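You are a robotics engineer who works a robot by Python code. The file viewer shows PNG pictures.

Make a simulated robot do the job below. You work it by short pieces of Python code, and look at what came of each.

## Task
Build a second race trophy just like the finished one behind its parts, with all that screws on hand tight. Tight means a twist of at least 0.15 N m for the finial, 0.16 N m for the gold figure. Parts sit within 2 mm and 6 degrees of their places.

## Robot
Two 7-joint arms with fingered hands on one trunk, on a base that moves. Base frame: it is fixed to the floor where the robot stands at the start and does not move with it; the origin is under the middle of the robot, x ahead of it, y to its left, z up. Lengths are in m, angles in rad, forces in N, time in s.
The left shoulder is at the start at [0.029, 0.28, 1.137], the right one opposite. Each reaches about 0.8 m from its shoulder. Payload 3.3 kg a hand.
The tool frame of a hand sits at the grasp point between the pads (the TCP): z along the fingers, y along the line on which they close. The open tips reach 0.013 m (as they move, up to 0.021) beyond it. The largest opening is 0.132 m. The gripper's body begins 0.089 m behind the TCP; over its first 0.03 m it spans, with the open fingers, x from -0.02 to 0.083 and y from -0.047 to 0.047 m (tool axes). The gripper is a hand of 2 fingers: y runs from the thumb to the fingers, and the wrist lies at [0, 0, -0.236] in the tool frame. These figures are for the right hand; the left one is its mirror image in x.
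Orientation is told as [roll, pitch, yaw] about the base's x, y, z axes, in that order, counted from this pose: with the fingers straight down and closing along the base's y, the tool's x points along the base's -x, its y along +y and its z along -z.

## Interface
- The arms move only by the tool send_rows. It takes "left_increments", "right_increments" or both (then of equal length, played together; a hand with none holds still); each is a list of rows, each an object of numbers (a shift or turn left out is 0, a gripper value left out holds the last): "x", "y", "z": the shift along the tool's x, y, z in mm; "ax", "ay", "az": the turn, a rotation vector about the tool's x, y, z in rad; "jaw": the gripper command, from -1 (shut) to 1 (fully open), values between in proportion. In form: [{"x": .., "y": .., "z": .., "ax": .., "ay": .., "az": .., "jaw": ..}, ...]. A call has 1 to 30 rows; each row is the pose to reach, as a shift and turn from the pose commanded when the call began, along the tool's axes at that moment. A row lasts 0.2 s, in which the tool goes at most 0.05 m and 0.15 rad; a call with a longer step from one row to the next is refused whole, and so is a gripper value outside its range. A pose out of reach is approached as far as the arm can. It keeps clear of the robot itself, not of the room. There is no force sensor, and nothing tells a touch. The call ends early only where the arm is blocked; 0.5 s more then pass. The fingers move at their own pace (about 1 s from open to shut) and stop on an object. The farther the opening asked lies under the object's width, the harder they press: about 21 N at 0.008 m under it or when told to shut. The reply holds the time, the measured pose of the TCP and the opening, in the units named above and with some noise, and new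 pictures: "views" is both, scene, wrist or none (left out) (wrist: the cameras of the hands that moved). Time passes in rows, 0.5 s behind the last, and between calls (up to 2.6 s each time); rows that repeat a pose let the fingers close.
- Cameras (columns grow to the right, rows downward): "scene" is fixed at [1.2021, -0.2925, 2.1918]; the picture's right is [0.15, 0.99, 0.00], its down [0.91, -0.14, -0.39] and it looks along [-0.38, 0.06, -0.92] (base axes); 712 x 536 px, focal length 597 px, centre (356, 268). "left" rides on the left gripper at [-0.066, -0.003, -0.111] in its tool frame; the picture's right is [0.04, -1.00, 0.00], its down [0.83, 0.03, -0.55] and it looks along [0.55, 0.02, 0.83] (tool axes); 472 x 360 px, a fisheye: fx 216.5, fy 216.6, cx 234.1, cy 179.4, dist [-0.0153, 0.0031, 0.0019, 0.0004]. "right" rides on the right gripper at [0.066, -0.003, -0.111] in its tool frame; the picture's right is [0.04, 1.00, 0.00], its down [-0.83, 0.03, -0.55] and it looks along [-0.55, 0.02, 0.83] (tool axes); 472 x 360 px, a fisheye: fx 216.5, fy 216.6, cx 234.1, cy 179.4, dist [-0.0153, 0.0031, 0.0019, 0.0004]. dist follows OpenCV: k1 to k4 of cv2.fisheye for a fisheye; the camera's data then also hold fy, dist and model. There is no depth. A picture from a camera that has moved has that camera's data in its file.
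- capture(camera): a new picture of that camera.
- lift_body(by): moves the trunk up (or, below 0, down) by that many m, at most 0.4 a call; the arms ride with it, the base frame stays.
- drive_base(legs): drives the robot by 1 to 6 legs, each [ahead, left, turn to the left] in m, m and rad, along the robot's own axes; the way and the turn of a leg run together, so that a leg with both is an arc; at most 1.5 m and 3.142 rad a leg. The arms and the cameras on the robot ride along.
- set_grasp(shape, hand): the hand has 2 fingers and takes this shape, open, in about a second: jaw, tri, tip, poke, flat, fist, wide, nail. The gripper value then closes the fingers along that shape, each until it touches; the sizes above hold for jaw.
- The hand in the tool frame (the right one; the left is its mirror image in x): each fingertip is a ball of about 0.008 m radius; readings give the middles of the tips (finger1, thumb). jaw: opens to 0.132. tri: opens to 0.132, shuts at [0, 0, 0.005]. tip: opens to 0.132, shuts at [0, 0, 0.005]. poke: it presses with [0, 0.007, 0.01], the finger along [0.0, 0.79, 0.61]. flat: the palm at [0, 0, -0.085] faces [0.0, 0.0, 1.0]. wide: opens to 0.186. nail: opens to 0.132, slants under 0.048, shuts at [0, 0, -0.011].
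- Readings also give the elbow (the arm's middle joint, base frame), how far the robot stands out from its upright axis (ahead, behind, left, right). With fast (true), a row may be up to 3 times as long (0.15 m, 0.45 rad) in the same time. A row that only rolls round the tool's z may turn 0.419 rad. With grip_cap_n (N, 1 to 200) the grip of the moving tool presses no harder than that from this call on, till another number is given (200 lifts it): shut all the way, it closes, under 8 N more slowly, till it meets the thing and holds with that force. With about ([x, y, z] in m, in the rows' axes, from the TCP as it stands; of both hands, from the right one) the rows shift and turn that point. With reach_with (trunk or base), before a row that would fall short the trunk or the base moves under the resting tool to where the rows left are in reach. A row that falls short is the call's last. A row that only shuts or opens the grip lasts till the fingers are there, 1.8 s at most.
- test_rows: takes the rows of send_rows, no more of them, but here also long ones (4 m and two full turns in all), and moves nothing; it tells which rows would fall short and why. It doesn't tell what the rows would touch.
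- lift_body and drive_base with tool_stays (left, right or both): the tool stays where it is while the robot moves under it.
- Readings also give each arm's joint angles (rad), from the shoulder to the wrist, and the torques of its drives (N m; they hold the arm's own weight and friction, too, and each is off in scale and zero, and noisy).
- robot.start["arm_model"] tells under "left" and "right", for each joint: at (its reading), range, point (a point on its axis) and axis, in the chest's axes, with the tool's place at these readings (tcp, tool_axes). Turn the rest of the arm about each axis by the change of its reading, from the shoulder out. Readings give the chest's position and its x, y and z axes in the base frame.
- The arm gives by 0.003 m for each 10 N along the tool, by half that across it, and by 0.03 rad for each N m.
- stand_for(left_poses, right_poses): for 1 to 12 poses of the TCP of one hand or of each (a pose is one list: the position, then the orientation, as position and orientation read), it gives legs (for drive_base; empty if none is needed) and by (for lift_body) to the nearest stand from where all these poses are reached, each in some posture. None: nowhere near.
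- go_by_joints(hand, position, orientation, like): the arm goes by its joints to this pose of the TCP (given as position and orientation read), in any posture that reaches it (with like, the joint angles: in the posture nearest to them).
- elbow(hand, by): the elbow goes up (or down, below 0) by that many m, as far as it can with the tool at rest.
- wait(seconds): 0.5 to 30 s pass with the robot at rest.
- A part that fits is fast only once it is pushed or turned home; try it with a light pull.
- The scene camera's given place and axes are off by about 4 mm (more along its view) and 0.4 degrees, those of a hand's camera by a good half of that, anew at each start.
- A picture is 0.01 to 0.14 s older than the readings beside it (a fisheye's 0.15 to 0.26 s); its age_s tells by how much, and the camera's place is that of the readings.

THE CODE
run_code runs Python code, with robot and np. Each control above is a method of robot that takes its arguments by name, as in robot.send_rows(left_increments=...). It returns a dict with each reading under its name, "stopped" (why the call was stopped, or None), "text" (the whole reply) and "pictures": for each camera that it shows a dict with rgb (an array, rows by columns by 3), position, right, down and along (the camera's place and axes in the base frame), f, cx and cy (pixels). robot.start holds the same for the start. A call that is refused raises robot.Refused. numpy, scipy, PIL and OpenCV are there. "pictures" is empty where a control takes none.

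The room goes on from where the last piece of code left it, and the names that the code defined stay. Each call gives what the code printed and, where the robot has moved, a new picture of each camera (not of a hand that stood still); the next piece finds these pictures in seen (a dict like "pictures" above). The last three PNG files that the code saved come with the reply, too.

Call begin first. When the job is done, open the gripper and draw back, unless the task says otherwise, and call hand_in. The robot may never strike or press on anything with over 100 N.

Request:
begin()

```text
The code runs in /workdir/runs/start0.
time_s: 0.0
left_position: [0.2829, 0.0009, 1.1452]
left_orientation: [0.001, 0.002, -0.001]
left_gripper_width: 0.132
left_shape: jaw
left_fingertips: [[-0.0003, 0.0741, 0.0052], [0.0003, -0.0743, 0.0047]]
left_joint angles: [2.827, -0.23, -1.948, 1.323, -1.206, 1.3, -1.571]
left_joint torques: [6.58, 6.92, 1.24, -4.68, 0.03, -0.02, 0.06]
left_elbow: [0.1338, 0.1902, 1.3941]
right_position: [0.3391, -0.3778, 1.0993]
right_orientation: [0.002, -0.001, 0.001]
right_gripper_width: 0.1319
right_shape: jaw
right_fingertips: [[0.0, 0.0748, 0.0052], [0.0002, -0.0743, 0.0052]]
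right_joint angles: [-0.257, 2.557, 0.613, 1.726, -1.463, 0.92, 0.682]
right_joint torques: [7.76, 4.83, 3.51, -3.1, -0.04, -0.01, -0.08]
right_elbow: [0.1247, -0.4282, 1.3703]
trunk travel left (down, up): [-0.419, 0.342]
robot x, y, heading: [0.0015, -0.0008, -0.001]
stands out: [0.389, 0.28, 0.341, 0.505]
chest position: [0.0131, -0.0016, 1.1375]
chest axes: [[0.9989, 0.0001, -0.047], [0.0, 1.0, 0.0018], [0.047, -0.0018, 0.9989]]
at 0 s; pictures: scene, right, left
```

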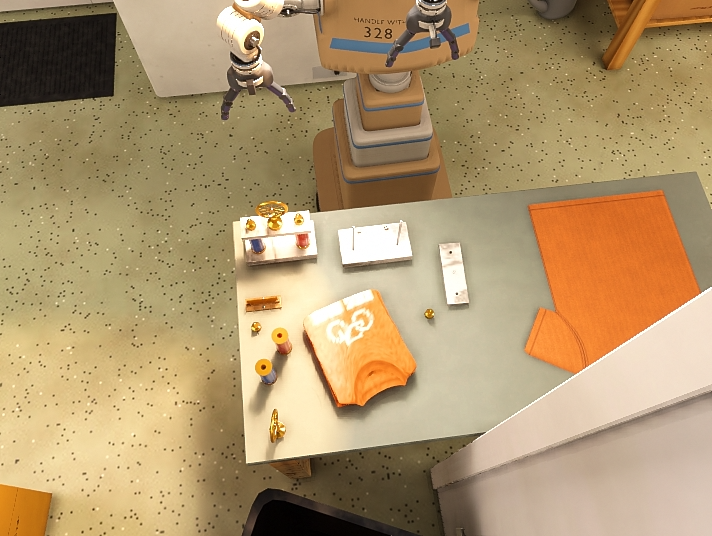

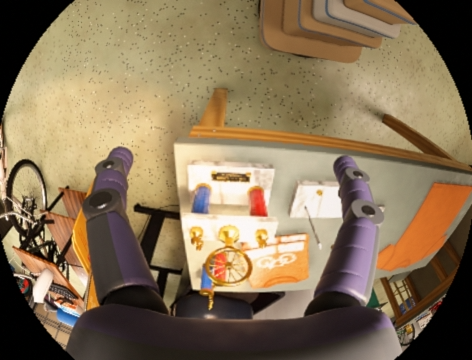

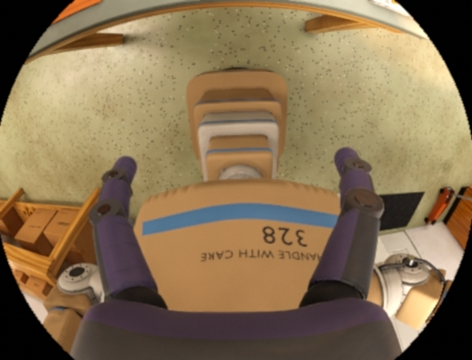

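```python
from PIL import Image
import cv2, json
print(robot.start.keys())
for k,v in robot.start.items():
    if k not in('pictures','text'): print(k,v)
P=robot.start['pictures']
for c in P: print(c,{k:(v if k!='rgb' else v.shape) for k,v in P[c].items()})
def crop(rgb,x0,y0,x1,y1,s,name):
    im=Image.fromarray(np.asarray(rgb,dtype=np.uint8)).crop((x0,y0,x1,y1)).resize((int((x1-x0)*s),int((y1-y0)*s)),Image.LANCZOS); im.save(name)
crop(P['scene']['rgb'],225,185,485,465,4,'a.png')
crop(P['right']['rgb'],160,130,360,330,5,'b.png')
```

```text
dict_keys(['stopped', 'text', 'time_s', 'left_position', 'left_orientation', 'left_gripper_width', 'left_shape', 'left_fingertips', 'left_joint angles', 'left_joint torques', 'left_elbow', 'right_position', 'right_orientation', 'right_gripper_width', 'right_shape', 'right_fingertips', 'right_joint angles', 'right_joint torques', 'right_elbow', 'trunk travel left (down, up)', 'robot x, y, heading', 'stands out', 'chest position', 'chest axes', 'pictures', 'arm_model'])
stopped None
time_s 0.0
left_position [0.2829, 0.0009, 1.1452]
left_orientation [0.001, 0.002, -0.001]
left_gripper_width 0.132
left_shape jaw
left_fingertips [[-0.0003, 0.0741, 0.0052], [0.0003, -0.0743, 0.0047]]
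left_joint angles [2.827, -0.23, -1.948, 1.323, -1.206, 1.3, -1.571]
left_joint torques [6.58, 6.92, 1.24, -4.68, 0.03, -0.02, 0.06]
left_elbow [0.1338, 0.1902, 1.3941]
right_position [0.3391, -0.3778, 1.0993]
right_orientation [0.002, -0.001, 0.001]
right_gripper_width 0.1319
right_shape jaw
right_fingertips [[0.0, 0.0748, 0.0052], [0.0002, -0.0743, 0.0052]]
right_joint angles [-0.257, 2.557, 0.613, 1.726, -1.463, 0.92, 0.682]
right_joint torques [7.76, 4.83, 3.51, -3.1, -0.04, -0.01, -0.08]
right_elbow [0.1247, -0.4282, 1.3703]
trunk travel left (down, up) [-0.419, 0.342]
robot x, y, heading [0.0015, -0.0008, -0.001]
stands out [0.389, 0.28, 0.341, 0.505]
chest position [0.0131, -0.0016, 1.1375]
chest axes [[0.9989, 0.0001, -0.047], [0.0, 1.0, 0.0018], [0.047, -0.0018, 0.9989]]
arm_model {'left': {'at': [2.82743, -0.23003, -1.94691, 1.32348, -1.20585, 1.30097, -1.57167], 'range': [[-1.15192, 2.96706], [-0.40143, 2.56563], [-2.56563, 2.56563], [0.03491, 2.51327], [-1.46608, 1.46608], [-2.00713, 2.00713], [-3.00197, 3.00197]], 'point': [[0.0168, 0.2162, 0.0005], [0.0168, 0.2822, 0.0003], [0.0429, 0.2624, 0.0813], [0.1118, 0.1906, 0.2615], [0.1871, 0.0057, 0.274], [0.2561, 0.0058, 0.2584], [0.2588, 0.0057, 0.2035]], 'axis': [[-0.0001, -1.0, 0.0018], [-0.9519, 0.0006, 0.3064], [-0.2983, 0.2265, -0.9272], [0.911, 0.3573, -0.2058], [-0.2195, -0.0022, -0.9756], [-0.0009, 1.0, -0.0021], [-0.0484, 0.002, 0.9988]], 'slides': [False, False, False, False, False, False, False], 'tcp': [0.2676, 0.0053, 0.0224], 'tool_axes': [[-0.9988, -0.0002, -0.0484], [-0.0001, 1.0, -0.002], [0.0484, -0.002, -0.9988]]}, 'right': {'at': [-0.25674, 2.55743, 0.61331, 1.72631, -1.46206, 0.91961, 0.68242], 'range': [[-1.15192, 2.96706], [-0.40143, 2.56563], [-2.56563, 2.56563], [0.03491, 2.51327], [-1.46608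, 1.46608], [-2.00713, 2.00713], [-3.00197, 3.00197]], 'point': [[0.0168, -0.2121, 0.0012], [0.0168, -0.2782, 0.0013], [0.0351, -0.3263, 0.0719], [0.1025, -0.4248, 0.2396], [0.2762, -0.3273, 0.2576], [0.3138, -0.371, 0.2166], [0.3165, -0.3711, 0.1616]], 'axis': [[-0.0001, -1.0, 0.0018], [-0.9679, 0.0005, 0.2513], [0.2096, -0.5501, 0.8084], [-0.4437, 0.6832, 0.58], [0.3421, -0.4691, 0.8142], [0.7754, 0.6304, 0.0374], [0.0497, -0.0018, -0.9988]], 'slides': [False, False, False, False, False, False, False], 'tcp': [0.3255, -0.3715, -0.0195], 'tool_axes': [[-0.9988, 0.0003, -0.0497], [0.0004, 1.0, -0.0018], [0.0497, -0.0018, -0.9988]]}}
scene {'position': array([ 1.2021, -0.2925,  2.1918]), 'right': array([0.1502, 0.9887, 0.    ]), 'down': array([ 0.9109, -0.1384, -0.3887]), 'along': array([-0.3843,  0.0584, -0.9214]), 'f': 597.4, 'cx': 356.0, 'cy': 268.0, 'age_s': 0.089, 'rgb': (536, 712, 3)}
right {'position': array([ 0.2736, -0.38  ,  1.2086]), 'right': array([-0.0394,  0.9992,  0.002 ]), 'down': array([0.8324, 0.0317, 0.5532]), 'along': array([ 0.5527,  0.0235, -0.8331]), 'f': 216.5, 'cx': 234.1, 'cy': 179.4, 'fy': 216.6, 'dist': array([-0.0153,  0.0031,  0.0019,  0.0004]), 'model': 'fisheye', 'age_s': 0.201, 'rgb': (360, 472, 3)}
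left {'position': array([ 3.479e-01, -9.000e-04,  1.255e+00]), 'right': array([-0.0415, -0.9992, -0.0017]), 'down': array([-0.8314,  0.0336,  0.5547]), 'along': array([-0.5542,  0.0244, -0.8321]), 'f': 216.5, 'cx': 234.1, 'cy': 179.4, 'fy': 216.6, 'dist': array([-0.0153,  0.0031,  0.0019,  0.0004]), 'model': 'fisheye', 'age_s': 0.176, 'rgb': (360, 472, 3)}
at 0 s; pictures: a.png, b.png
```

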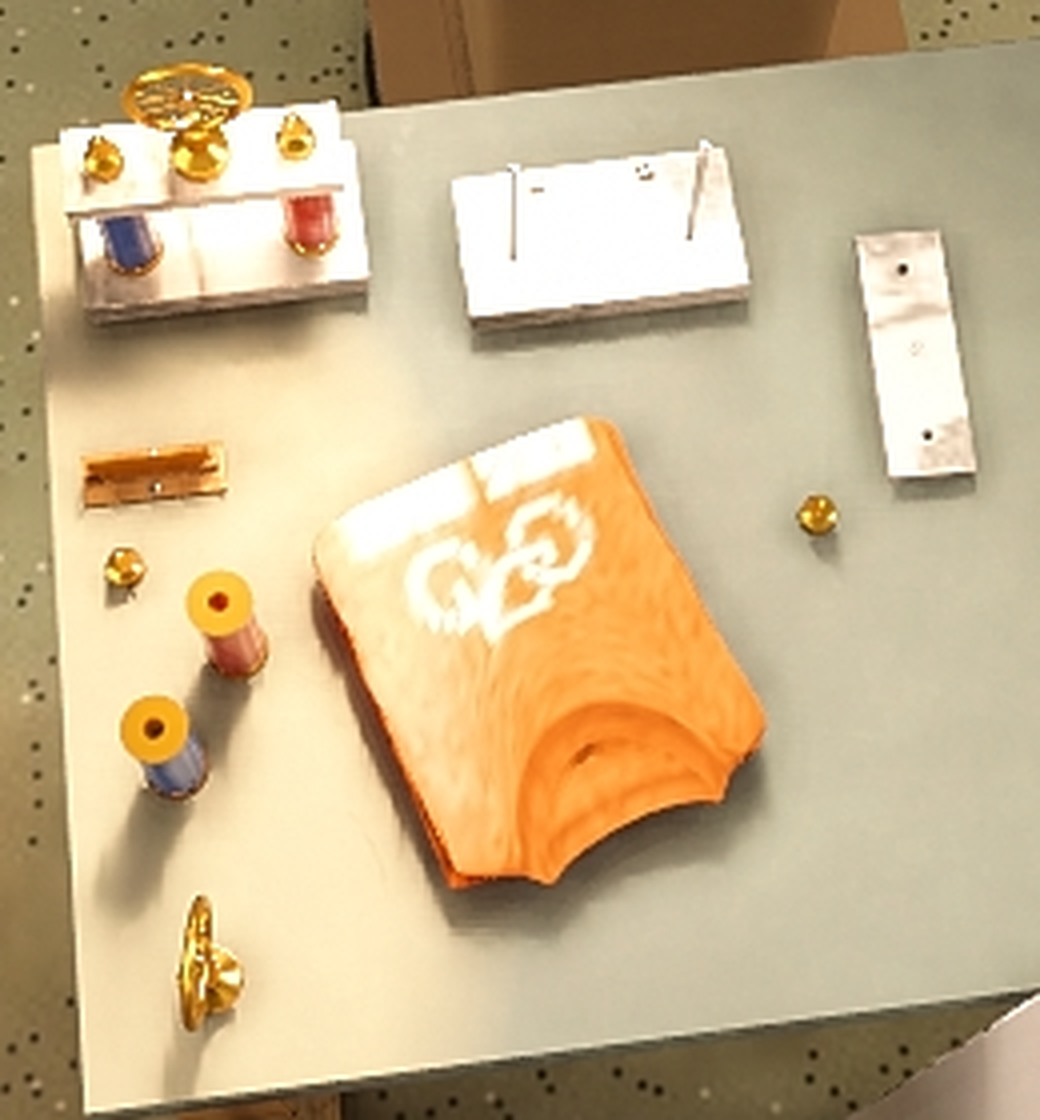

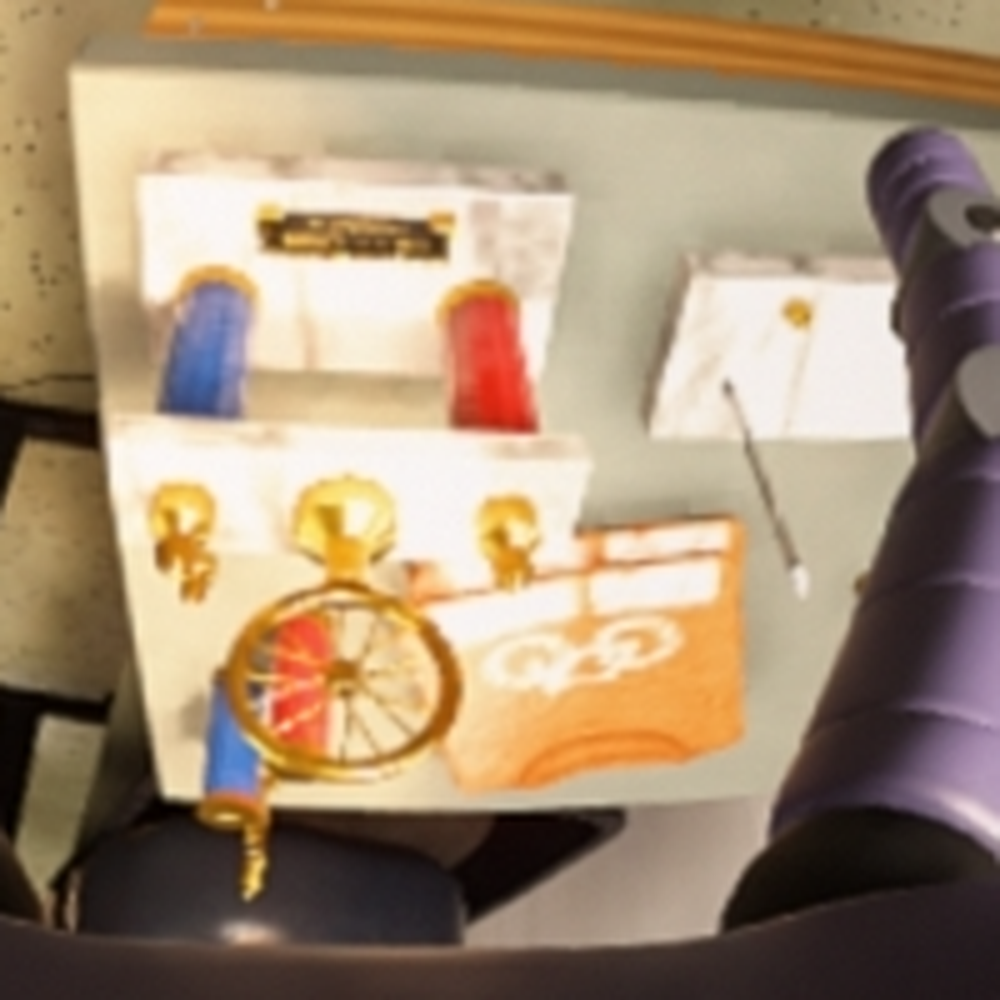

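```python
from scipy.spatial.transform import Rotation as Rot
from scipy.optimize import least_squares
np.set_printoptions(precision=4,suppress=True,linewidth=160)
R0=np.diag([-1.,1,-1])
def RofO(o): return Rot.from_euler('xyz',o).as_matrix()@R0
def OofR(R): return Rot.from_matrix(R@R0.T).as_euler('xyz')
def ray(c,u,v):
    x=(u-c['cx'])/c['f']; y=(v-c['cy'])/c.get('fy',c['f'])
    if c.get('model')=='fisheye':
        td=np.hypot(x,y); k=c['dist']; t=td
        for _ in range(10):
            t=td/(1+k[0]*t**2+k[1]*t**4+k[2]*t**6+k[3]*t**8)
        s=np.sin(t)/td if td>1e-9 else 1
        d=np.array([x*s,y*s,np.cos(t)])
    else:
        d=np.array([x,y,1.]); d/=np.linalg.norm(d)
    D=d[0]*np.array(c['right'])+d[1]*np.array(c['down'])+d[2]*np.array(c['along'])
    return np.array(c['position'],float),D/np.linalg.norm(D)
def proj(c,p):
    p=np.asarray(p,float); q=p-np.array(c['position'])
    x=q@np.array(c['right']); y=q@np.array(c['down']); z=q@np.array(c['along'])
    if c.get('model')=='fisheye':
        r=np.hypot(x,y); t=np.arctan2(r,z); k=c['dist']
        td=t*(1+k[0]*t**2+k[1]*t**4+k[2]*t**6+k[3]*t**8); s=td/np.maximum(r,1e-12)
        return np.stack([c['cx']+c['f']*x*s,c['cy']+c['fy']*y*s],-1)
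    return np.stack([c['cx']+c['f']*x/z,c['cy']+c['f']*y/z],-1)
def onz(c,u,v,z):
    o,d=ray(c,u,v); return o+d*(z-o[2])/d[2]
def tri(obs):
    A=np.zeros((3,3));b=np.zeros(3)
    for c,u,v in obs:
        o,d=ray(c,u,v); M=np.eye(3)-np.outer(d,d); w=1; A+=M; b+=M@o
    p=np.linalg.solve(A,b)
    r=least_squares(lambda p:np.concatenate([proj(c,p)-[u,v] for c,u,v in obs]),p)
    return r.x,r.fun
S=P['scene'];Rr=P['right']
def sa(x,y): return (S,225+x/4-.5,185+y/4-.5)
def rb(x,y): return (Rr,160+x/5-.5,130+y/5-.5)
for n,a,b in [('table corner',(33,148),(72,65)),('base1 corner',(452,180),(690,272)),('rod foot',(514,260),(728,385)),('rod top',(514,167),(800,590)),('wheel hub',(188,96),(343,677)),('base far corner',(472,318),(647,435)),('deck c',(62,130),(112,435)),('deck c2',(335,105),(592,462))]:
    print(n,*tri([sa(*a),rb(*b)]))
```

```text
table corner [ 0.4506 -0.4976  0.8127] [ 1.4111  0.1217 -1.1575 -0.0712]
base1 corner [ 0.5256 -0.2349  0.8389] [ 0.817  -0.4173 -0.7875  0.077 ]
rod foot [ 0.5872 -0.2039  0.8412] [ 1.0689 -0.5767 -1.1568  0.0921]
rod top [ 0.5859 -0.2042  0.9655] [ 0.7198 -0.439  -0.726   0.027 ]
wheel hub [ 0.5468 -0.379   1.0264] [ 1.2688 -0.1977 -0.8662  0.0366]
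base far corner [ 0.6214 -0.2359  0.8385] [ 0.8428 -0.3798 -0.9097  0.0578]
deck c [ 0.5187 -0.458   0.9547] [ 1.7922  0.0753 -1.3064  0.0156]
deck c2 [ 0.5244 -0.2986  0.955 ] [ 1.7252 -0.6758 -1.3286  0.0738]
at 0 s; pictures: none, as the robot has not moved
```

```python
ZT=0.814
for n,a,z in [('tbl near right',(33,148),ZT),('tbl far right',(85,1112),ZT),('tbl far left',(1040,988),ZT),('plate A',(82,455),ZT+.005),('plate B',(222,443),ZT+.005),('plate C',(226,492),ZT+.005),('plateD',(85,506),ZT+.005),('fin1',(124,568),ZT+.02),('fin2',(818,515),ZT+.02),('red foot',(242,655),ZT),('red top',(219,602),ZT+.105),('blue foot',(176,773),ZT),('blue top',(155,729),ZT+.105),('fig',(222,982),ZT+.005),('deck h1',(903,269),ZT+.012),('deck h2',(916,349),ZT+.012),('deck h3',(927,435),ZT+.012),('deck c',(856,235),ZT+.012),('deck c',(939,231),ZT+.012),('deck c',(975,472),ZT+.012),('deck c',(890,476),ZT+.012),('rod2 foot',(691,240),.84),('rod2 top',(706,145),.965),('pin1',(537,187),.84),('pin2',(644,172),.84),('bc',(723,147),.84),('bc',(748,285),.84)]:
    print(n,onz(*sa(*a),z))
state={'r':robot.start}
def pose(h,r=None):
    r=r or state['r']; return np.array(r[h+'_position']),RofO(r[h+'_orientation'])
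print(robot.start['text'])
help(robot.send_rows)
```

```text
tbl near right [ 0.4504 -0.5009  0.814 ]
tbl far right [ 1.0503 -0.5149  0.814 ]
tbl far left [1.0644 0.0201 0.814 ]
plate A [ 0.6681 -0.4855  0.819 ]
plate B [ 0.6731 -0.4002  0.819 ]
plate C [ 0.705 -0.401  0.819]
plateD [ 0.7011 -0.4863  0.819 ]
fin1 [ 0.7487 -0.4644  0.834 ]
fin2 [ 0.7781 -0.0516  0.834 ]
red foot [ 0.8062 -0.4025  0.814 ]
red top [ 0.8045 -0.4035  0.919 ]
blue foot [ 0.8705 -0.4477  0.814 ]
blue top [ 0.8702 -0.4448  0.919 ]
fig [ 0.993  -0.4328  0.819 ]
deck h1 [0.6242 0.0346 0.826 ]
deck h2 [0.6786 0.0311 0.826 ]
deck h3 [0.7352 0.0257 0.826 ]
deck c [0.5967 0.0102 0.826 ]
deck c [0.6018 0.0627 0.826 ]
deck c [0.763  0.0493 0.826 ]
deck c [ 0.7577 -0.0022  0.826 ]
rod2 foot [ 0.5908 -0.0954  0.84  ]
rod2 top [ 0.5891 -0.0944  0.965 ]
pin1 [ 0.5399 -0.1849  0.84  ]
pin2 [ 0.5396 -0.1164  0.84  ]
bc [ 0.5297 -0.0638  0.84  ]
bc [ 0.6264 -0.0659  0.84  ]
time_s: 0.0
left_position: [0.2829, 0.0009, 1.1452]
left_orientation: [0.001, 0.002, -0.001]
left_gripper_width: 0.132
left_shape: jaw
left_fingertips: [[-0.0003, 0.0741, 0.0052], [0.0003, -0.0743, 0.0047]]
left_joint angles: [2.827, -0.23, -1.948, 1.323, -1.206, 1.3, -1.571]
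left_joint torques: [6.58, 6.92, 1.24, -4.68, 0.03, -0.02, 0.06]
left_elbow: [0.1338, 0.1902, 1.3941]
right_position: [0.3391, -0.3778, 1.0993]
right_orientation: [0.002, -0.001, 0.001]
right_gripper_width: 0.1319
right_shape: jaw
right_fingertips: [[0.0, 0.0748, 0.0052], [0.0002, -0.0743, 0.0052]]
right_joint angles: [-0.257, 2.557, 0.613, 1.726, -1.463, 0.92, 0.682]
right_joint torques: [7.76, 4.83, 3.51, -3.1, -0.04, -0.01, -0.08]
right_elbow: [0.1247, -0.4282, 1.3703]
trunk travel left (down, up): [-0.419, 0.342]
robot x, y, heading: [0.0015, -0.0008, -0.001]
stands out: [0.389, 0.28, 0.341, 0.505]
chest position: [0.0131, -0.0016, 1.1375]
chest axes: [[0.9989, 0.0001, -0.047], [0.0, 1.0, 0.0018], [0.047, -0.0018, 0.9989]]
Help on function call in module __main__:

call(**given)
at 0 s; pictures: none, as the robot has not moved
```

```python
import pickle,time
LOG=[]
def upd(r):
    state['r']=r; LOG.append({k:v for k,v in r.items() if k not in('pictures','text')})
    if r.get('stopped'): print('STOPPED:',r['stopped'])
    return r
def mkrow(dp,rv,jaw=None):
    d=dict(x=float(dp[0]*1e3),y=float(dp[1]*1e3),z=float(dp[2]*1e3),ax=float(rv[0]),ay=float(rv[1]),az=float(rv[2]))
    if jaw is not None: d['jaw']=float(jaw)
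    return d
def plan(h,p=None,R=None,step=0.03,astep=0.12,jaw=None,nmin=1):
    p0,Rc=pose(h)
    p=p0 if p is None else np.asarray(p,float); R=Rc if R is None else R
    dp=Rc.T@(p-p0); rv=Rot.from_matrix(Rc.T@R).as_rotvec()
    n=int(max(nmin,np.ceil(np.linalg.norm(dp)/step),np.ceil(np.linalg.norm(rv)/astep)))
    return dp,rv,n
def send(h,rows,**kw): return upd(robot.send_rows(**{h+'_increments':rows},**kw))
def show(h):
    r=state['r']; print(h,'t',r['time_s'],'p',np.array(r[h+'_position']),'o',np.array(r[h+'_orientation']),'w',r[h+'_gripper_width'],'q',np.array(r[h+'_joint angles']))
def test(h,p=None,R=None):
    dp,rv,n=plan(h,p,R); n=min(n,30)
    t=robot.test_rows(**{h+'_increments':[mkrow(dp*(i+1)/n,rv*(i+1)/n) for i in range(n)]}); return t['text']
def move(h,p=None,R=None,step=0.03,astep=0.12,jaw=None,fix=0,quiet=False,**kw):
    if p is None: p=pose(h)[0]
    if R is None: R=pose(h)[1]
    while True:
        dp,rv,n=plan(h,p,R,step,astep)
        m=min(n,30)
        r=send(h,[mkrow(dp*(i+1)/n,rv*(i+1)/n,jaw) for i in range(m)],**kw)
        if r.get('stopped') or m==n: break
    for _ in range(fix):
        if r.get('stopped'): break
        dp,rv,n=plan(h,p,R,step,astep)
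        r=send(h,[mkrow(dp*(i+1)/n,rv*(i+1)/n) for i in range(n)])
    if not quiet: show(h)
    return r
def rel(h,d=(0,0,0),w=(0,0,0),step=0.01,astep=0.1,jaw=None,quiet=False,**kw):
    p0,Rc=pose(h); dp=Rc.T@np.asarray(d,float); rv=Rc.T@np.asarray(w,float)
    n=int(max(1,np.ceil(np.linalg.norm(dp)/step-1e-6),np.ceil(np.linalg.norm(rv)/astep-1e-6))); assert n<=30
    r=send(h,[mkrow(dp*(i+1)/n,rv*(i+1)/n,jaw) for i in range(n)],**kw)
    if not quiet: show(h)
    return r
SH={}
def cap(cam,name=None):
    r=robot.capture(camera=cam); c=dict(r['pictures'][cam])
    if 'right_position' in r: upd(r)
    if cam!='scene':
        c['tp'],c['tR']=pose(cam); c['cam']=cam
    if name: SH[name]=c
    return c
def view(c,name='a.png',box=None,s=2.5,pts=None,grid=None,gamma=1):
    a=np.asarray(c['rgb'],dtype=np.uint8); H,W=a.shape[:2]
    if gamma!=1: a=(255*(a/255.)**gamma).astype(np.uint8)
    x0,y0,x1,y1=box or (0,0,W,H)
    im=np.array(Image.fromarray(a).crop((x0,y0,x1,y1)).resize((int((x1-x0)*s),int((y1-y0)*s)),Image.BICUBIC))
    T=lambda u,v:(int(round((u+.5-x0)*s-.5)),int(round((v+.5-y0)*s-.5)))
    if grid:
        for u in range((x0//grid+1)*grid,x1,grid):
            X=T(u,0)[0]; cv2.line(im,(X,0),(X,10),(0,255,255),1); cv2.putText(im,str(u),(X-12,22),0,.4,(0,255,255),1)
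        for v in range((y0//grid+1)*grid,y1,grid):
            Y=T(0,v)[1]; cv2.line(im,(0,Y),(10,Y),(0,255,255),1); cv2.putText(im,str(v),(12,Y+4),0,.4,(0,255,255),1)
    if pts is not None:
        for q in pts:
            u,v=proj(c,q) if len(q)==3 else q
            cv2.circle(im,T(u,v),2,(0,255,0),-1)
    if name: Image.fromarray(im).save(name)
    return im
print(test('right',[0.455,-0.378,0.93],RofO([0,0,0])))
r=move('right',[0.42,-0.378,1.0],RofO([0,0,0]))
c=cap('right','m1'); view(c,'a.png')
r=move('right',[0.46,-0.378,0.91],RofO([0,-0.2,0]))
print(r['text'])
c=cap('right','m2'); view(c,'b.png')
print(robot.capture(camera='right').keys())
```

```text
every row is in reach
right fingertips at the last pose, as now bent (base frame): [[0.454, -0.301, 0.926], [0.454, -0.449, 0.926]]
right t 1.5 p [ 0.4206 -0.375   0.9983] o [0.002 0.004 0.   ] w 0.1319 q [-0.653  2.552  0.691  1.553 -1.293  0.696  0.742]
right t 3.5 p [ 0.4602 -0.3765  0.9126] o [-0.002 -0.203  0.   ] w 0.1319 q [-0.815  2.41   0.716  1.731 -1.026  0.284  0.918]
time_s: 3.5
left_position: [0.2825, 0.0009, 1.1454]
left_orientation: [0.003, 0.002, -0.001]
left_gripper_width: 0.132
left_shape: jaw
left_fingertips: [[-0.0003, 0.0741, 0.0052], [0.0003, -0.0743, 0.0047]]
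left_joint angles: [2.829, -0.23, -1.946, 1.325, -1.208, 1.304, -1.571]
left_joint torques: [6.44, 7.24, 1.18, -4.51, 0.01, -0.03, 0.06]
left_elbow: [0.1338, 0.1897, 1.3931]
right_position: [0.4602, -0.3765, 0.9126]
right_orientation: [-0.002, -0.203, 0.0]
right_gripper_width: 0.1319
right_shape: jaw
right_fingertips: [[0.0, 0.0748, 0.0052], [0.0002, -0.0743, 0.0052]]
right_joint angles: [-0.815, 2.41, 0.716, 1.731, -1.026, 0.284, 0.918]
right_joint torques: [11.02, 3.74, 4.97, -1.77, 0.08, -0.06, -0.08]
right_elbow: [0.2176, -0.4599, 1.2705]
right joints allow a turn about the tool's z of: [2.094, -4.014]
trunk travel left (down, up): [-0.419, 0.342]
robot x, y, heading: [0.0015, -0.0008, -0.001]
stands out: [0.474, 0.28, 0.341, 0.54]
chest position: [0.0132, -0.0014, 1.1364]
chest axes: [[0.9989, 0.0001, -0.0475], [0.0, 1.0, 0.0019], [0.0475, -0.0019, 0.9989]]
dict_keys(['stopped', 'text', 'taken', 'pictures'])
at 3 s; pictures: scene, right, a.png, b.png
```

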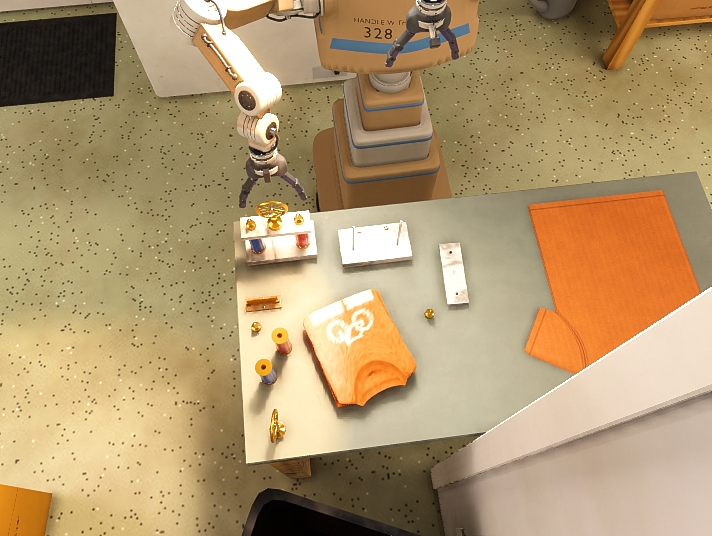

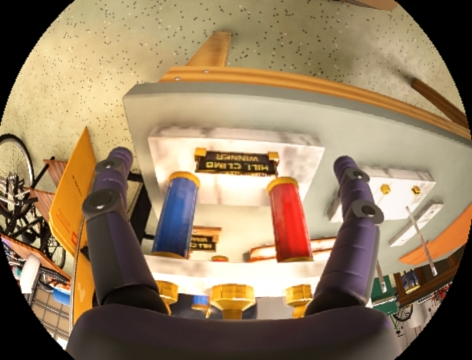

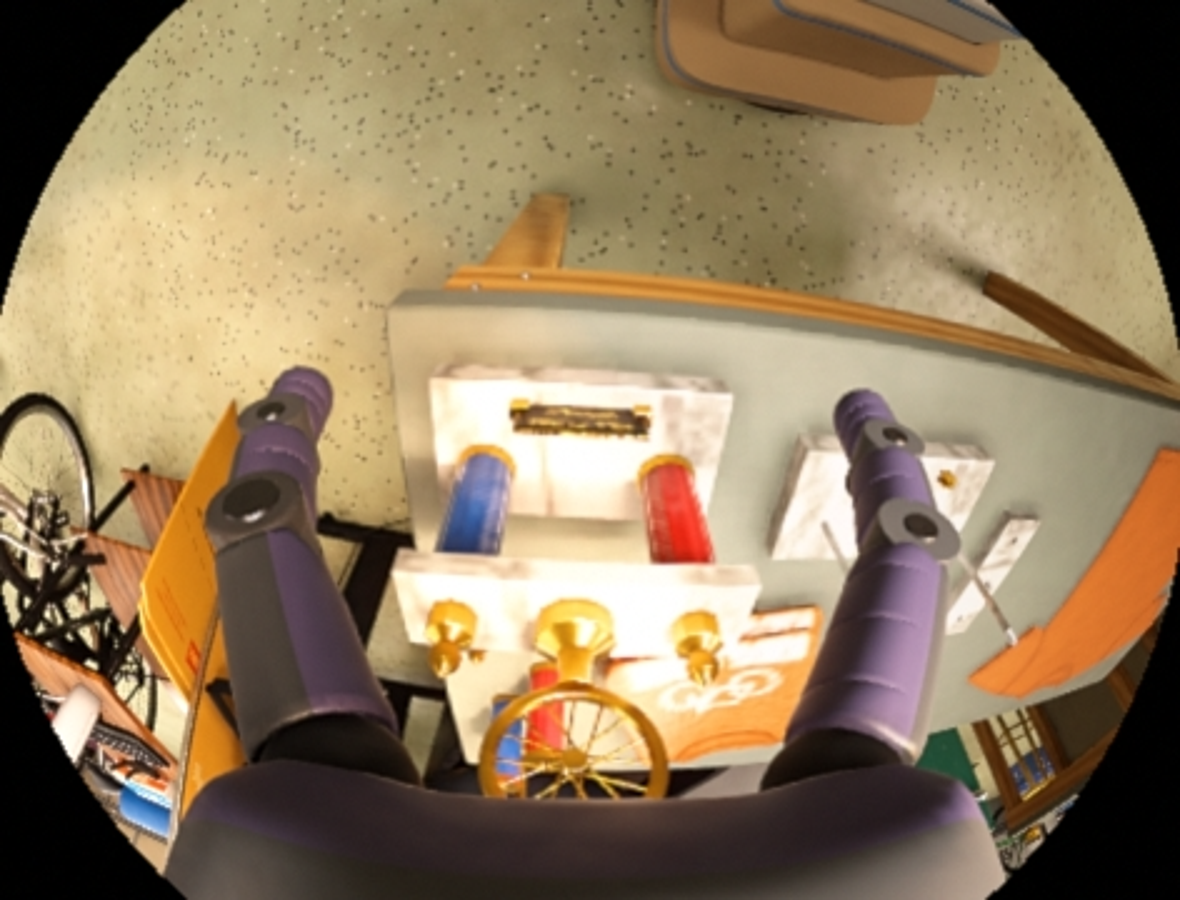

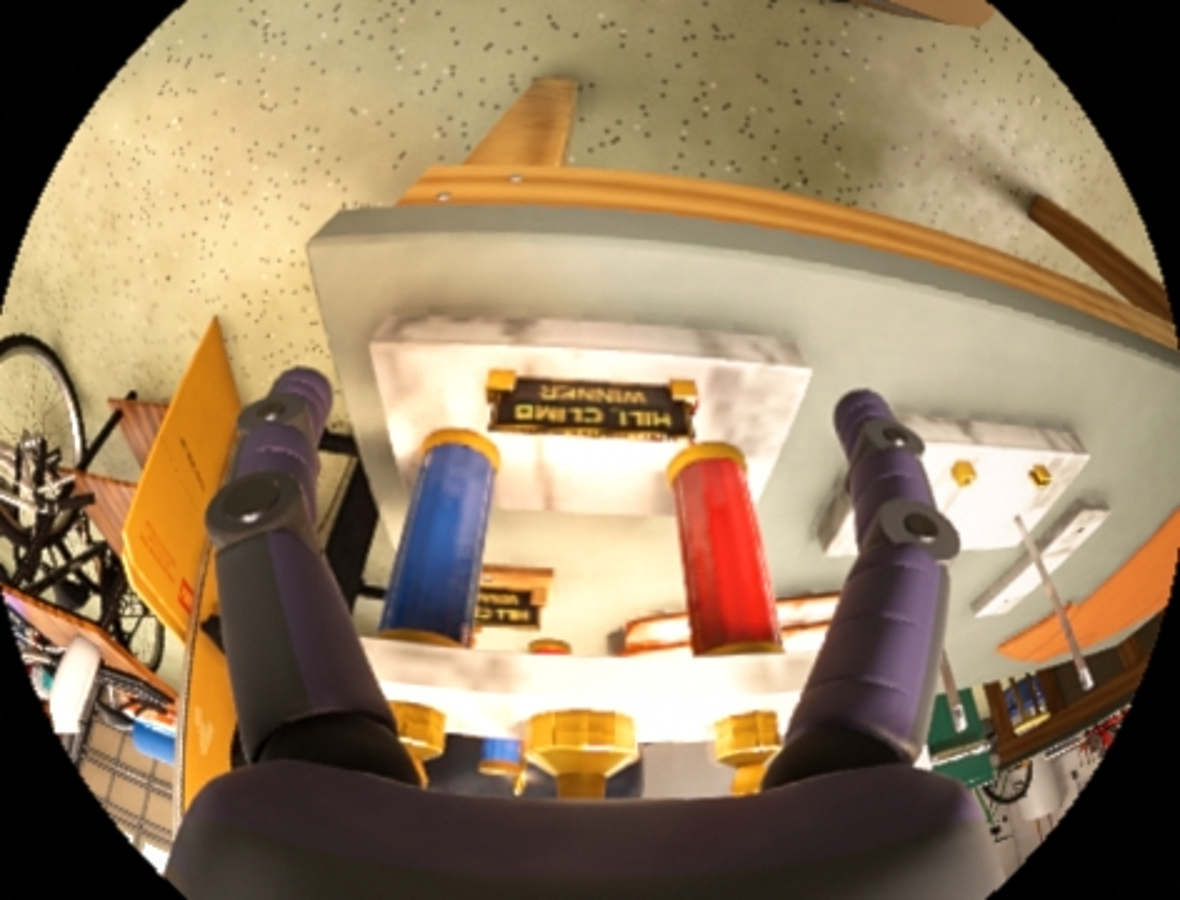

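```python
for i in range(4):
    upd(robot.wait(seconds=0.5)); show('right'); print(state['r']['right_joint torques'])
c=cap('right','m2b'); view(c,'a.png',(130,110,350,330),5,grid=20)
r=move('right',[0.44,-0.30,0.93],RofO([0,-0.2,0]))
c=cap('right','m3'); view(c,'b.png',grid=20)
r=move('right',[0.47,-0.15,0.90],RofO([0,-0.2,0]))
c=cap('right','b1'); view(c,'c.png',grid=20)
```

```text
right t 4.0 p [ 0.4601 -0.3766  0.9124] o [-0.002 -0.203  0.   ] w 0.1319 q [-0.815  2.41   0.716  1.731 -1.026  0.286  0.918]
[11.03, 4.3, 4.96, -1.83, 0.13, -0.12, -0.09]
right t 4.5 p [ 0.4601 -0.3765  0.9124] o [-0.002 -0.203  0.   ] w 0.1319 q [-0.815  2.41   0.716  1.731 -1.026  0.286  0.918]
[11.2, 4.02, 4.91, -1.99, 0.16, -0.12, -0.07]
right t 5.0 p [ 0.4601 -0.3765  0.9124] o [-0.002 -0.203  0.   ] w 0.1319 q [-0.815  2.41   0.716  1.731 -1.026  0.286  0.918]
[11.32, 3.87, 4.91, -1.92, 0.13, -0.12, -0.08]
right t 5.5 p [ 0.4601 -0.3766  0.9124] o [-0.002 -0.203  0.   ] w 0.1319 q [-0.815  2.41   0.716  1.731 -1.026  0.286  0.918]
[11.07, 4.04, 4.86, -2.13, 0.16, -0.11, -0.08]
right t 6.5 p [ 0.44   -0.3013  0.9289] o [-0.003 -0.203 -0.002] w 0.1319 q [-0.792  2.531  0.824  1.901 -1.045  0.271  1.199]
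right t 7.5 p [ 0.4482 -0.2504  0.9193] o [ 0.004 -0.201 -0.002] w 0.1319 q [-1.15   2.557  1.354  1.791 -1.417  0.113  1.199]
at 7 s; pictures: scene, right, a.png, b.png, c.png
```

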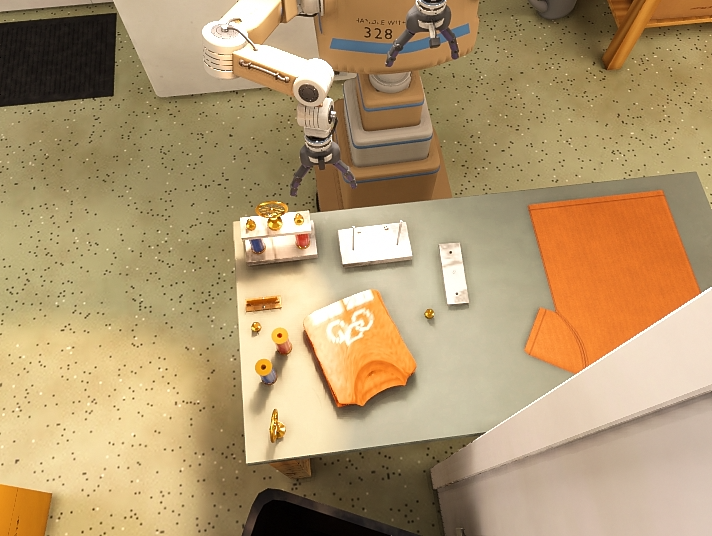

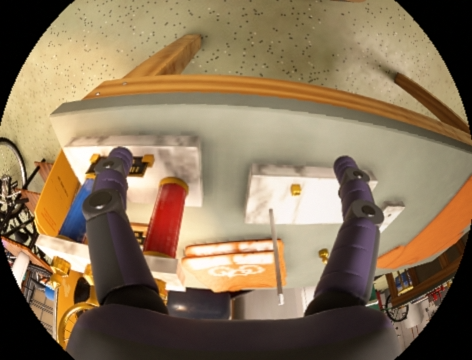

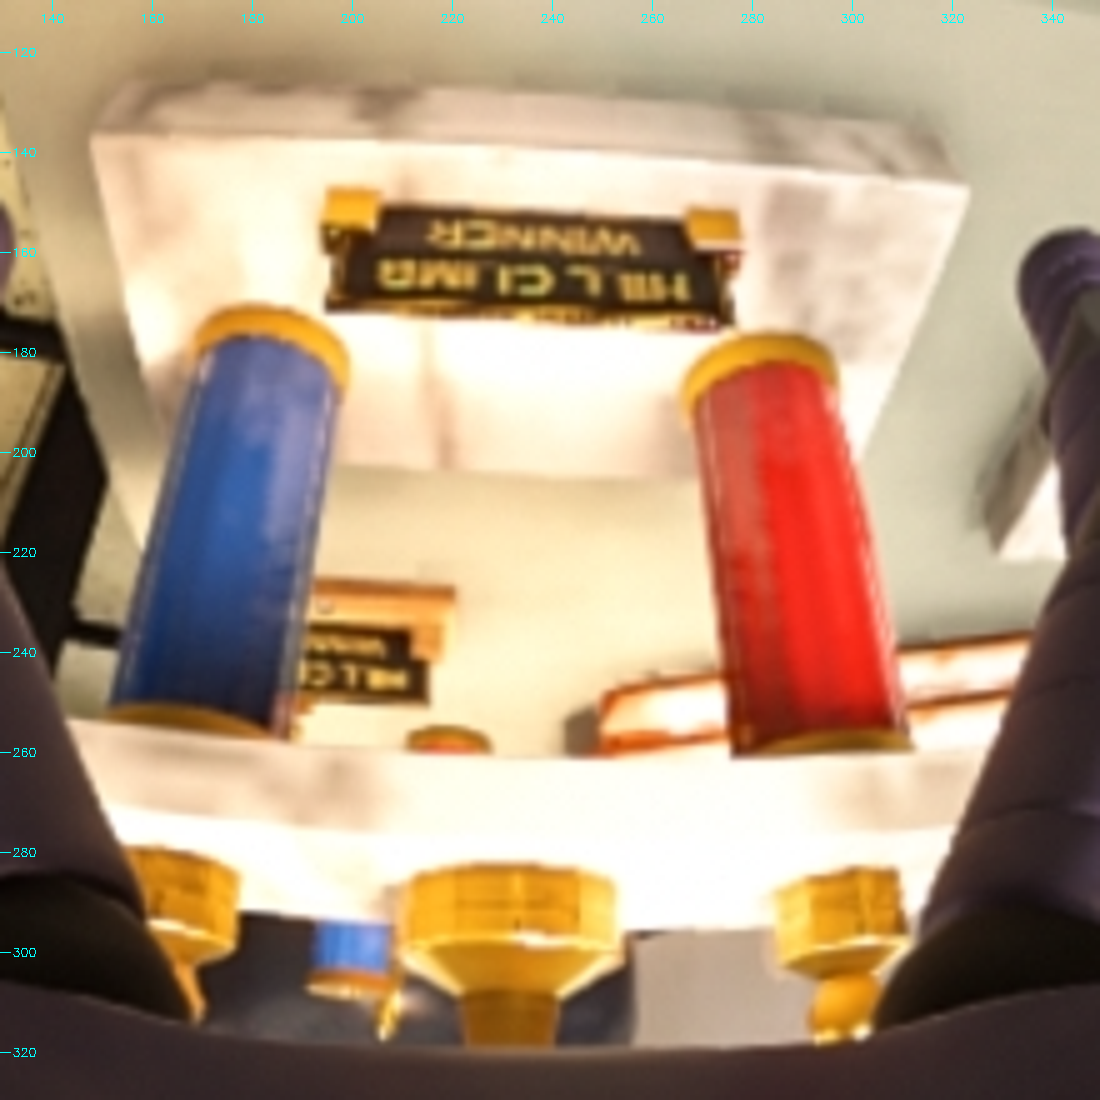

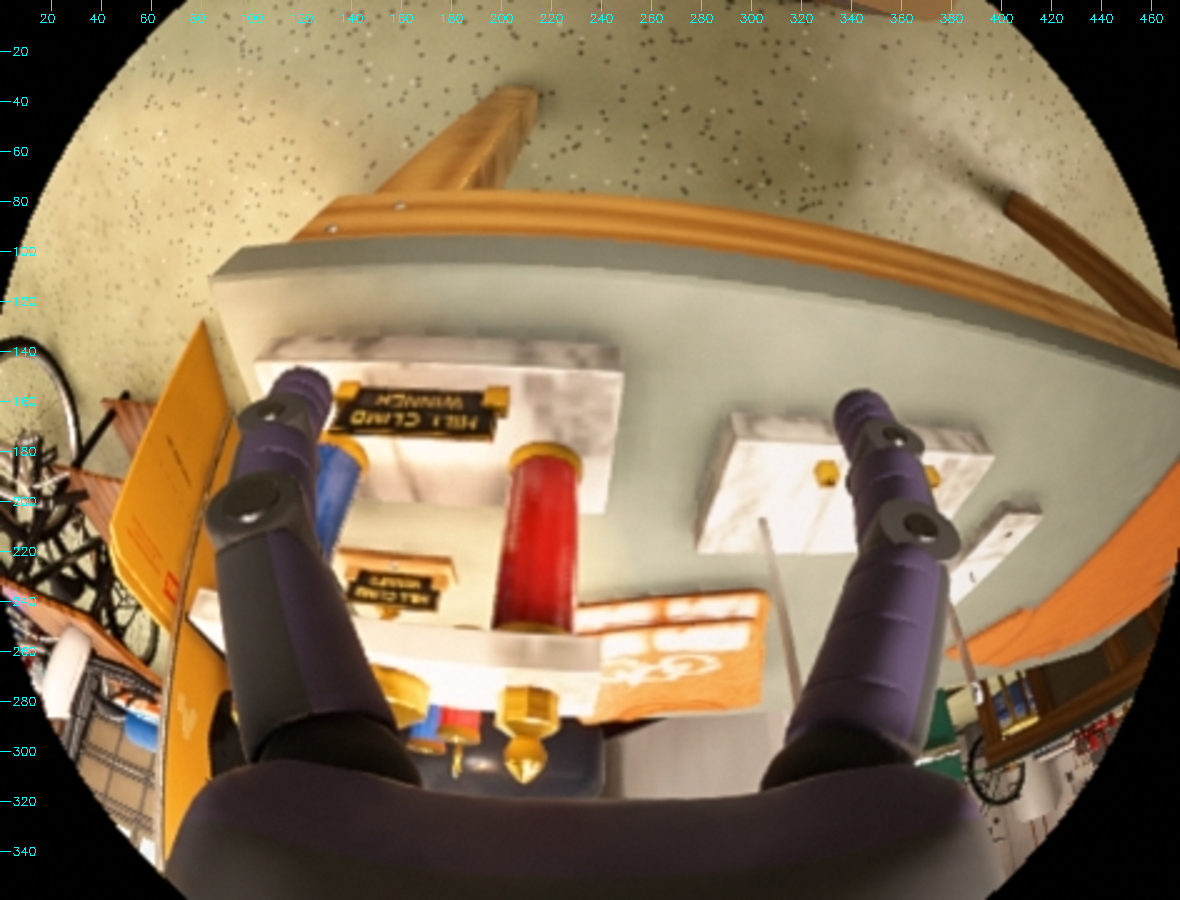

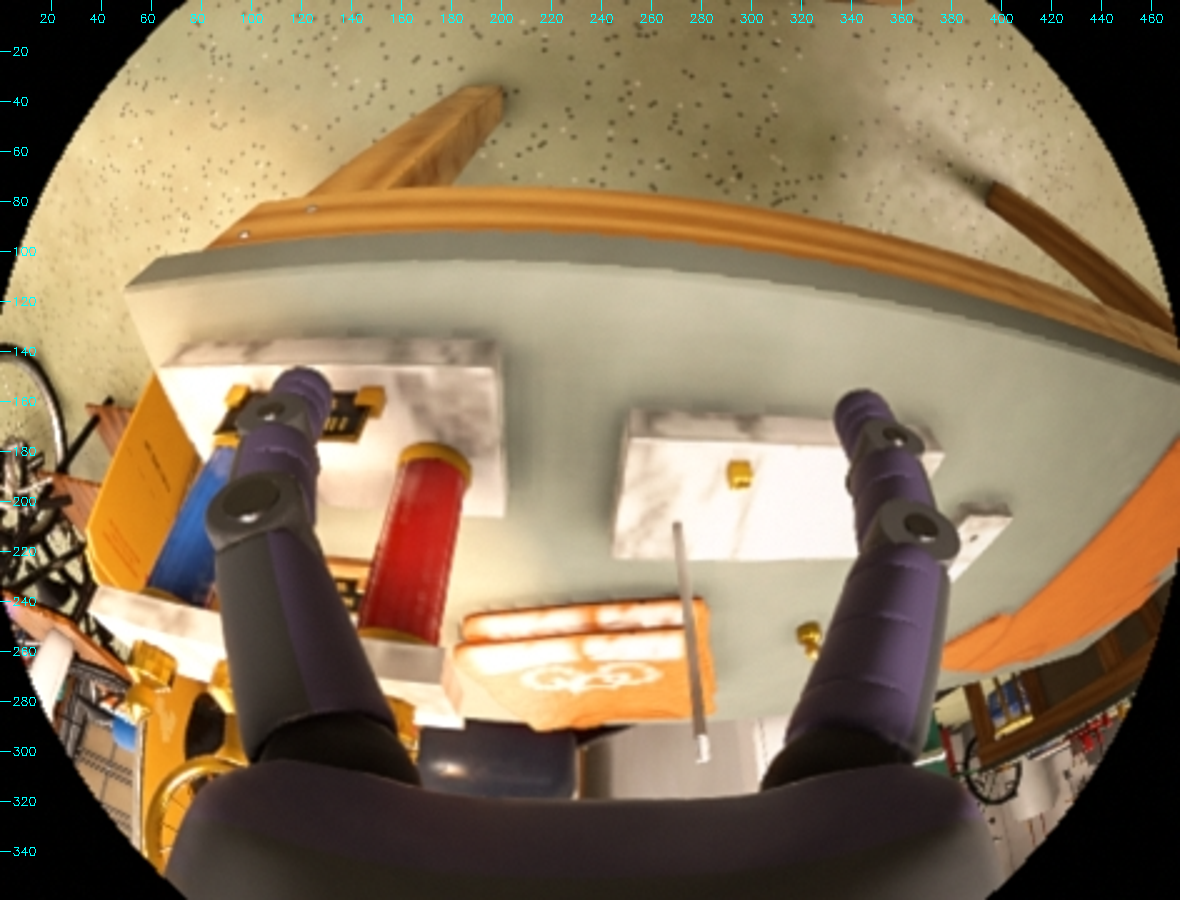

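```python
print(state['r']['text']); print(state['r'].keys())
AM=robot.start['arm_model']
def fk(h,q,full=False):
    m=AM[h]; R=np.eye(3); t=np.zeros(3); pts=[];axs=[]
    for i in range(7):
        a=np.array(m['axis'][i]);a=a/np.linalg.norm(a); p=np.array(m['point'][i])
        pts.append(R@p+t); axs.append(R@a)
        Ri=Rot.from_rotvec(a*(q[i]-m['at'][i])).as_matrix()
        t=t+R@(p-Ri@p); R=R@Ri
    T=R@np.array(m['tcp'])+t; RR=R@np.array(m['tool_axes']).T
    return (T,RR,np.array(pts),np.array(axs)) if full else (T,RR)
def chest(r=None):
    r=r or state['r']; return np.array(r['chest position']),np.array(r['chest axes']).T
for h in('left','right'):
    T,RR=fk(h,state['r'][h+'_joint angles']); cp,cR=chest(); print(cp+cR@T,OofR(cR@RR),pose(h)[0],OofR(pose(h)[1]))
    T,RR,pts,axs=fk(h,np.zeros(7),True); print(T,RR,pts,axs,sep='\n')
```

```text
time_s: 7.5
left_position: [0.2825, 0.0012, 1.1456]
left_orientation: [0.001, 0.002, -0.001]
left_gripper_width: 0.132
left_shape: jaw
left_fingertips: [[-0.0003, 0.0741, 0.0052], [0.0003, -0.0743, 0.0047]]
left_joint angles: [2.833, -0.232, -1.95, 1.321, -1.208, 1.307, -1.574]
left_joint torques: [6.08, 6.98, 0.95, -4.94, 0.12, 0.01, 0.0]
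left_elbow: [0.1345, 0.1866, 1.392]
right_position: [0.4482, -0.2504, 0.9193]
right_orientation: [0.004, -0.201, -0.002]
right_gripper_width: 0.1319
right_shape: jaw
right_fingertips: [[0.0, 0.0748, 0.0052], [0.0002, -0.0743, 0.0052]]
right_joint angles: [-1.15, 2.557, 1.354, 1.791, -1.417, 0.113, 1.199]
right_joint torques: [12.33, 1.67, 5.18, -1.18, 0.16, -0.12, -0.12]
right_elbow: [0.2711, -0.4181, 1.2264]
right hand out of reach, approached as far as the arm can: row 3 (row 3: joint 1, 2, 5 at its end (1 is at the shoulder); short by 0.025 m and 0.0 rad)
right joints allow a turn about the tool's z of: [1.745, -4.189]
trunk travel left (down, up): [-0.419, 0.342]
robot x, y, heading: [0.0015, -0.0008, -0.001]
stands out: [0.459, 0.28, 0.341, 0.485]
chest position: [0.0129, -0.0023, 1.1368]
chest axes: [[0.9989, 0.0, -0.0476], [0.0001, 1.0, 0.0014], [0.0476, -0.0014, 0.9989]]
dict_keys(['stopped', 'text', 'time_s', 'left_position', 'left_orientation', 'left_gripper_width', 'left_shape', 'left_fingertips', 'left_joint angles', 'left_joint torques', 'left_elbow', 'right_position', 'right_orientation', 'right_gripper_width', 'right_shape', 'right_fingertips', 'right_joint angles', 'right_joint torques', 'right_elbow', 'right hand out of reach, approached as far as the arm can', "right joints allow a turn about the tool's z of", 'trunk travel left (down, up)', 'robot x, y, heading', 'stands out', 'chest position', 'chest axes', 'pictures'])
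[0.2807 0.0033 1.1478] [ 0.0006 -0.0019  0.0026] [0.2825 0.0012 1.1456] [ 0.001  0.002 -0.001]
[ 0.0189  0.2806 -0.7959]
[[ 0.0002  1.      0.0029]
 [ 1.     -0.0002 -0.002 ]
 [-0.002   0.0029 -1.    ]]
[[ 0.0168  0.2162  0.0005]
 [ 0.0168  0.2822  0.0005]
 [ 0.017   0.282  -0.0869]
 [ 0.0458  0.2816 -0.2907]
 [ 0.0181  0.2813 -0.4888]
 [ 0.0183  0.281  -0.5596]
 [ 0.0184  0.2809 -0.6145]]
[[-0.0001 -1.      0.0018]
 [ 1.     -0.0001  0.0028]
 [-0.0028  0.0019  1.    ]
 [-0.0003 -1.      0.0019]
 [ 1.     -0.0003  0.0028]
 [-0.0002 -1.      0.0019]
 [-0.0029  0.002   1.    ]]
[ 0.4455 -0.2491  0.9221] [ 0.0032 -0.2057  0.0009] [ 0.4482 -0.2504  0.9193] [ 0.004 -0.201 -0.002]
[ 0.0189 -0.2796 -0.7951]
[[-0.      1.      0.0027]
 [ 1.      0.     -0.0016]
 [-0.0016  0.0027 -1.    ]]
[[ 0.0168 -0.2121  0.0012]
 [ 0.0168 -0.2782  0.0013]
 [ 0.017  -0.2783 -0.0861]
 [ 0.0459 -0.2787 -0.2899]
 [ 0.0181 -0.2791 -0.4879]
 [ 0.0183 -0.2792 -0.5587]
 [ 0.0185 -0.2793 -0.6137]]
[[-0.0001 -1.      0.0018]
 [-1.      0.     -0.0027]
 [ 0.0027 -0.0018 -1.    ]
 [-0.     -1.      0.0017]
 [-1.      0.0001 -0.0028]
 [-0.0001 -1.      0.0015]
 [ 0.0027 -0.0016 -1.    ]]
at 7 s; pictures: none, as the robot has not moved
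```

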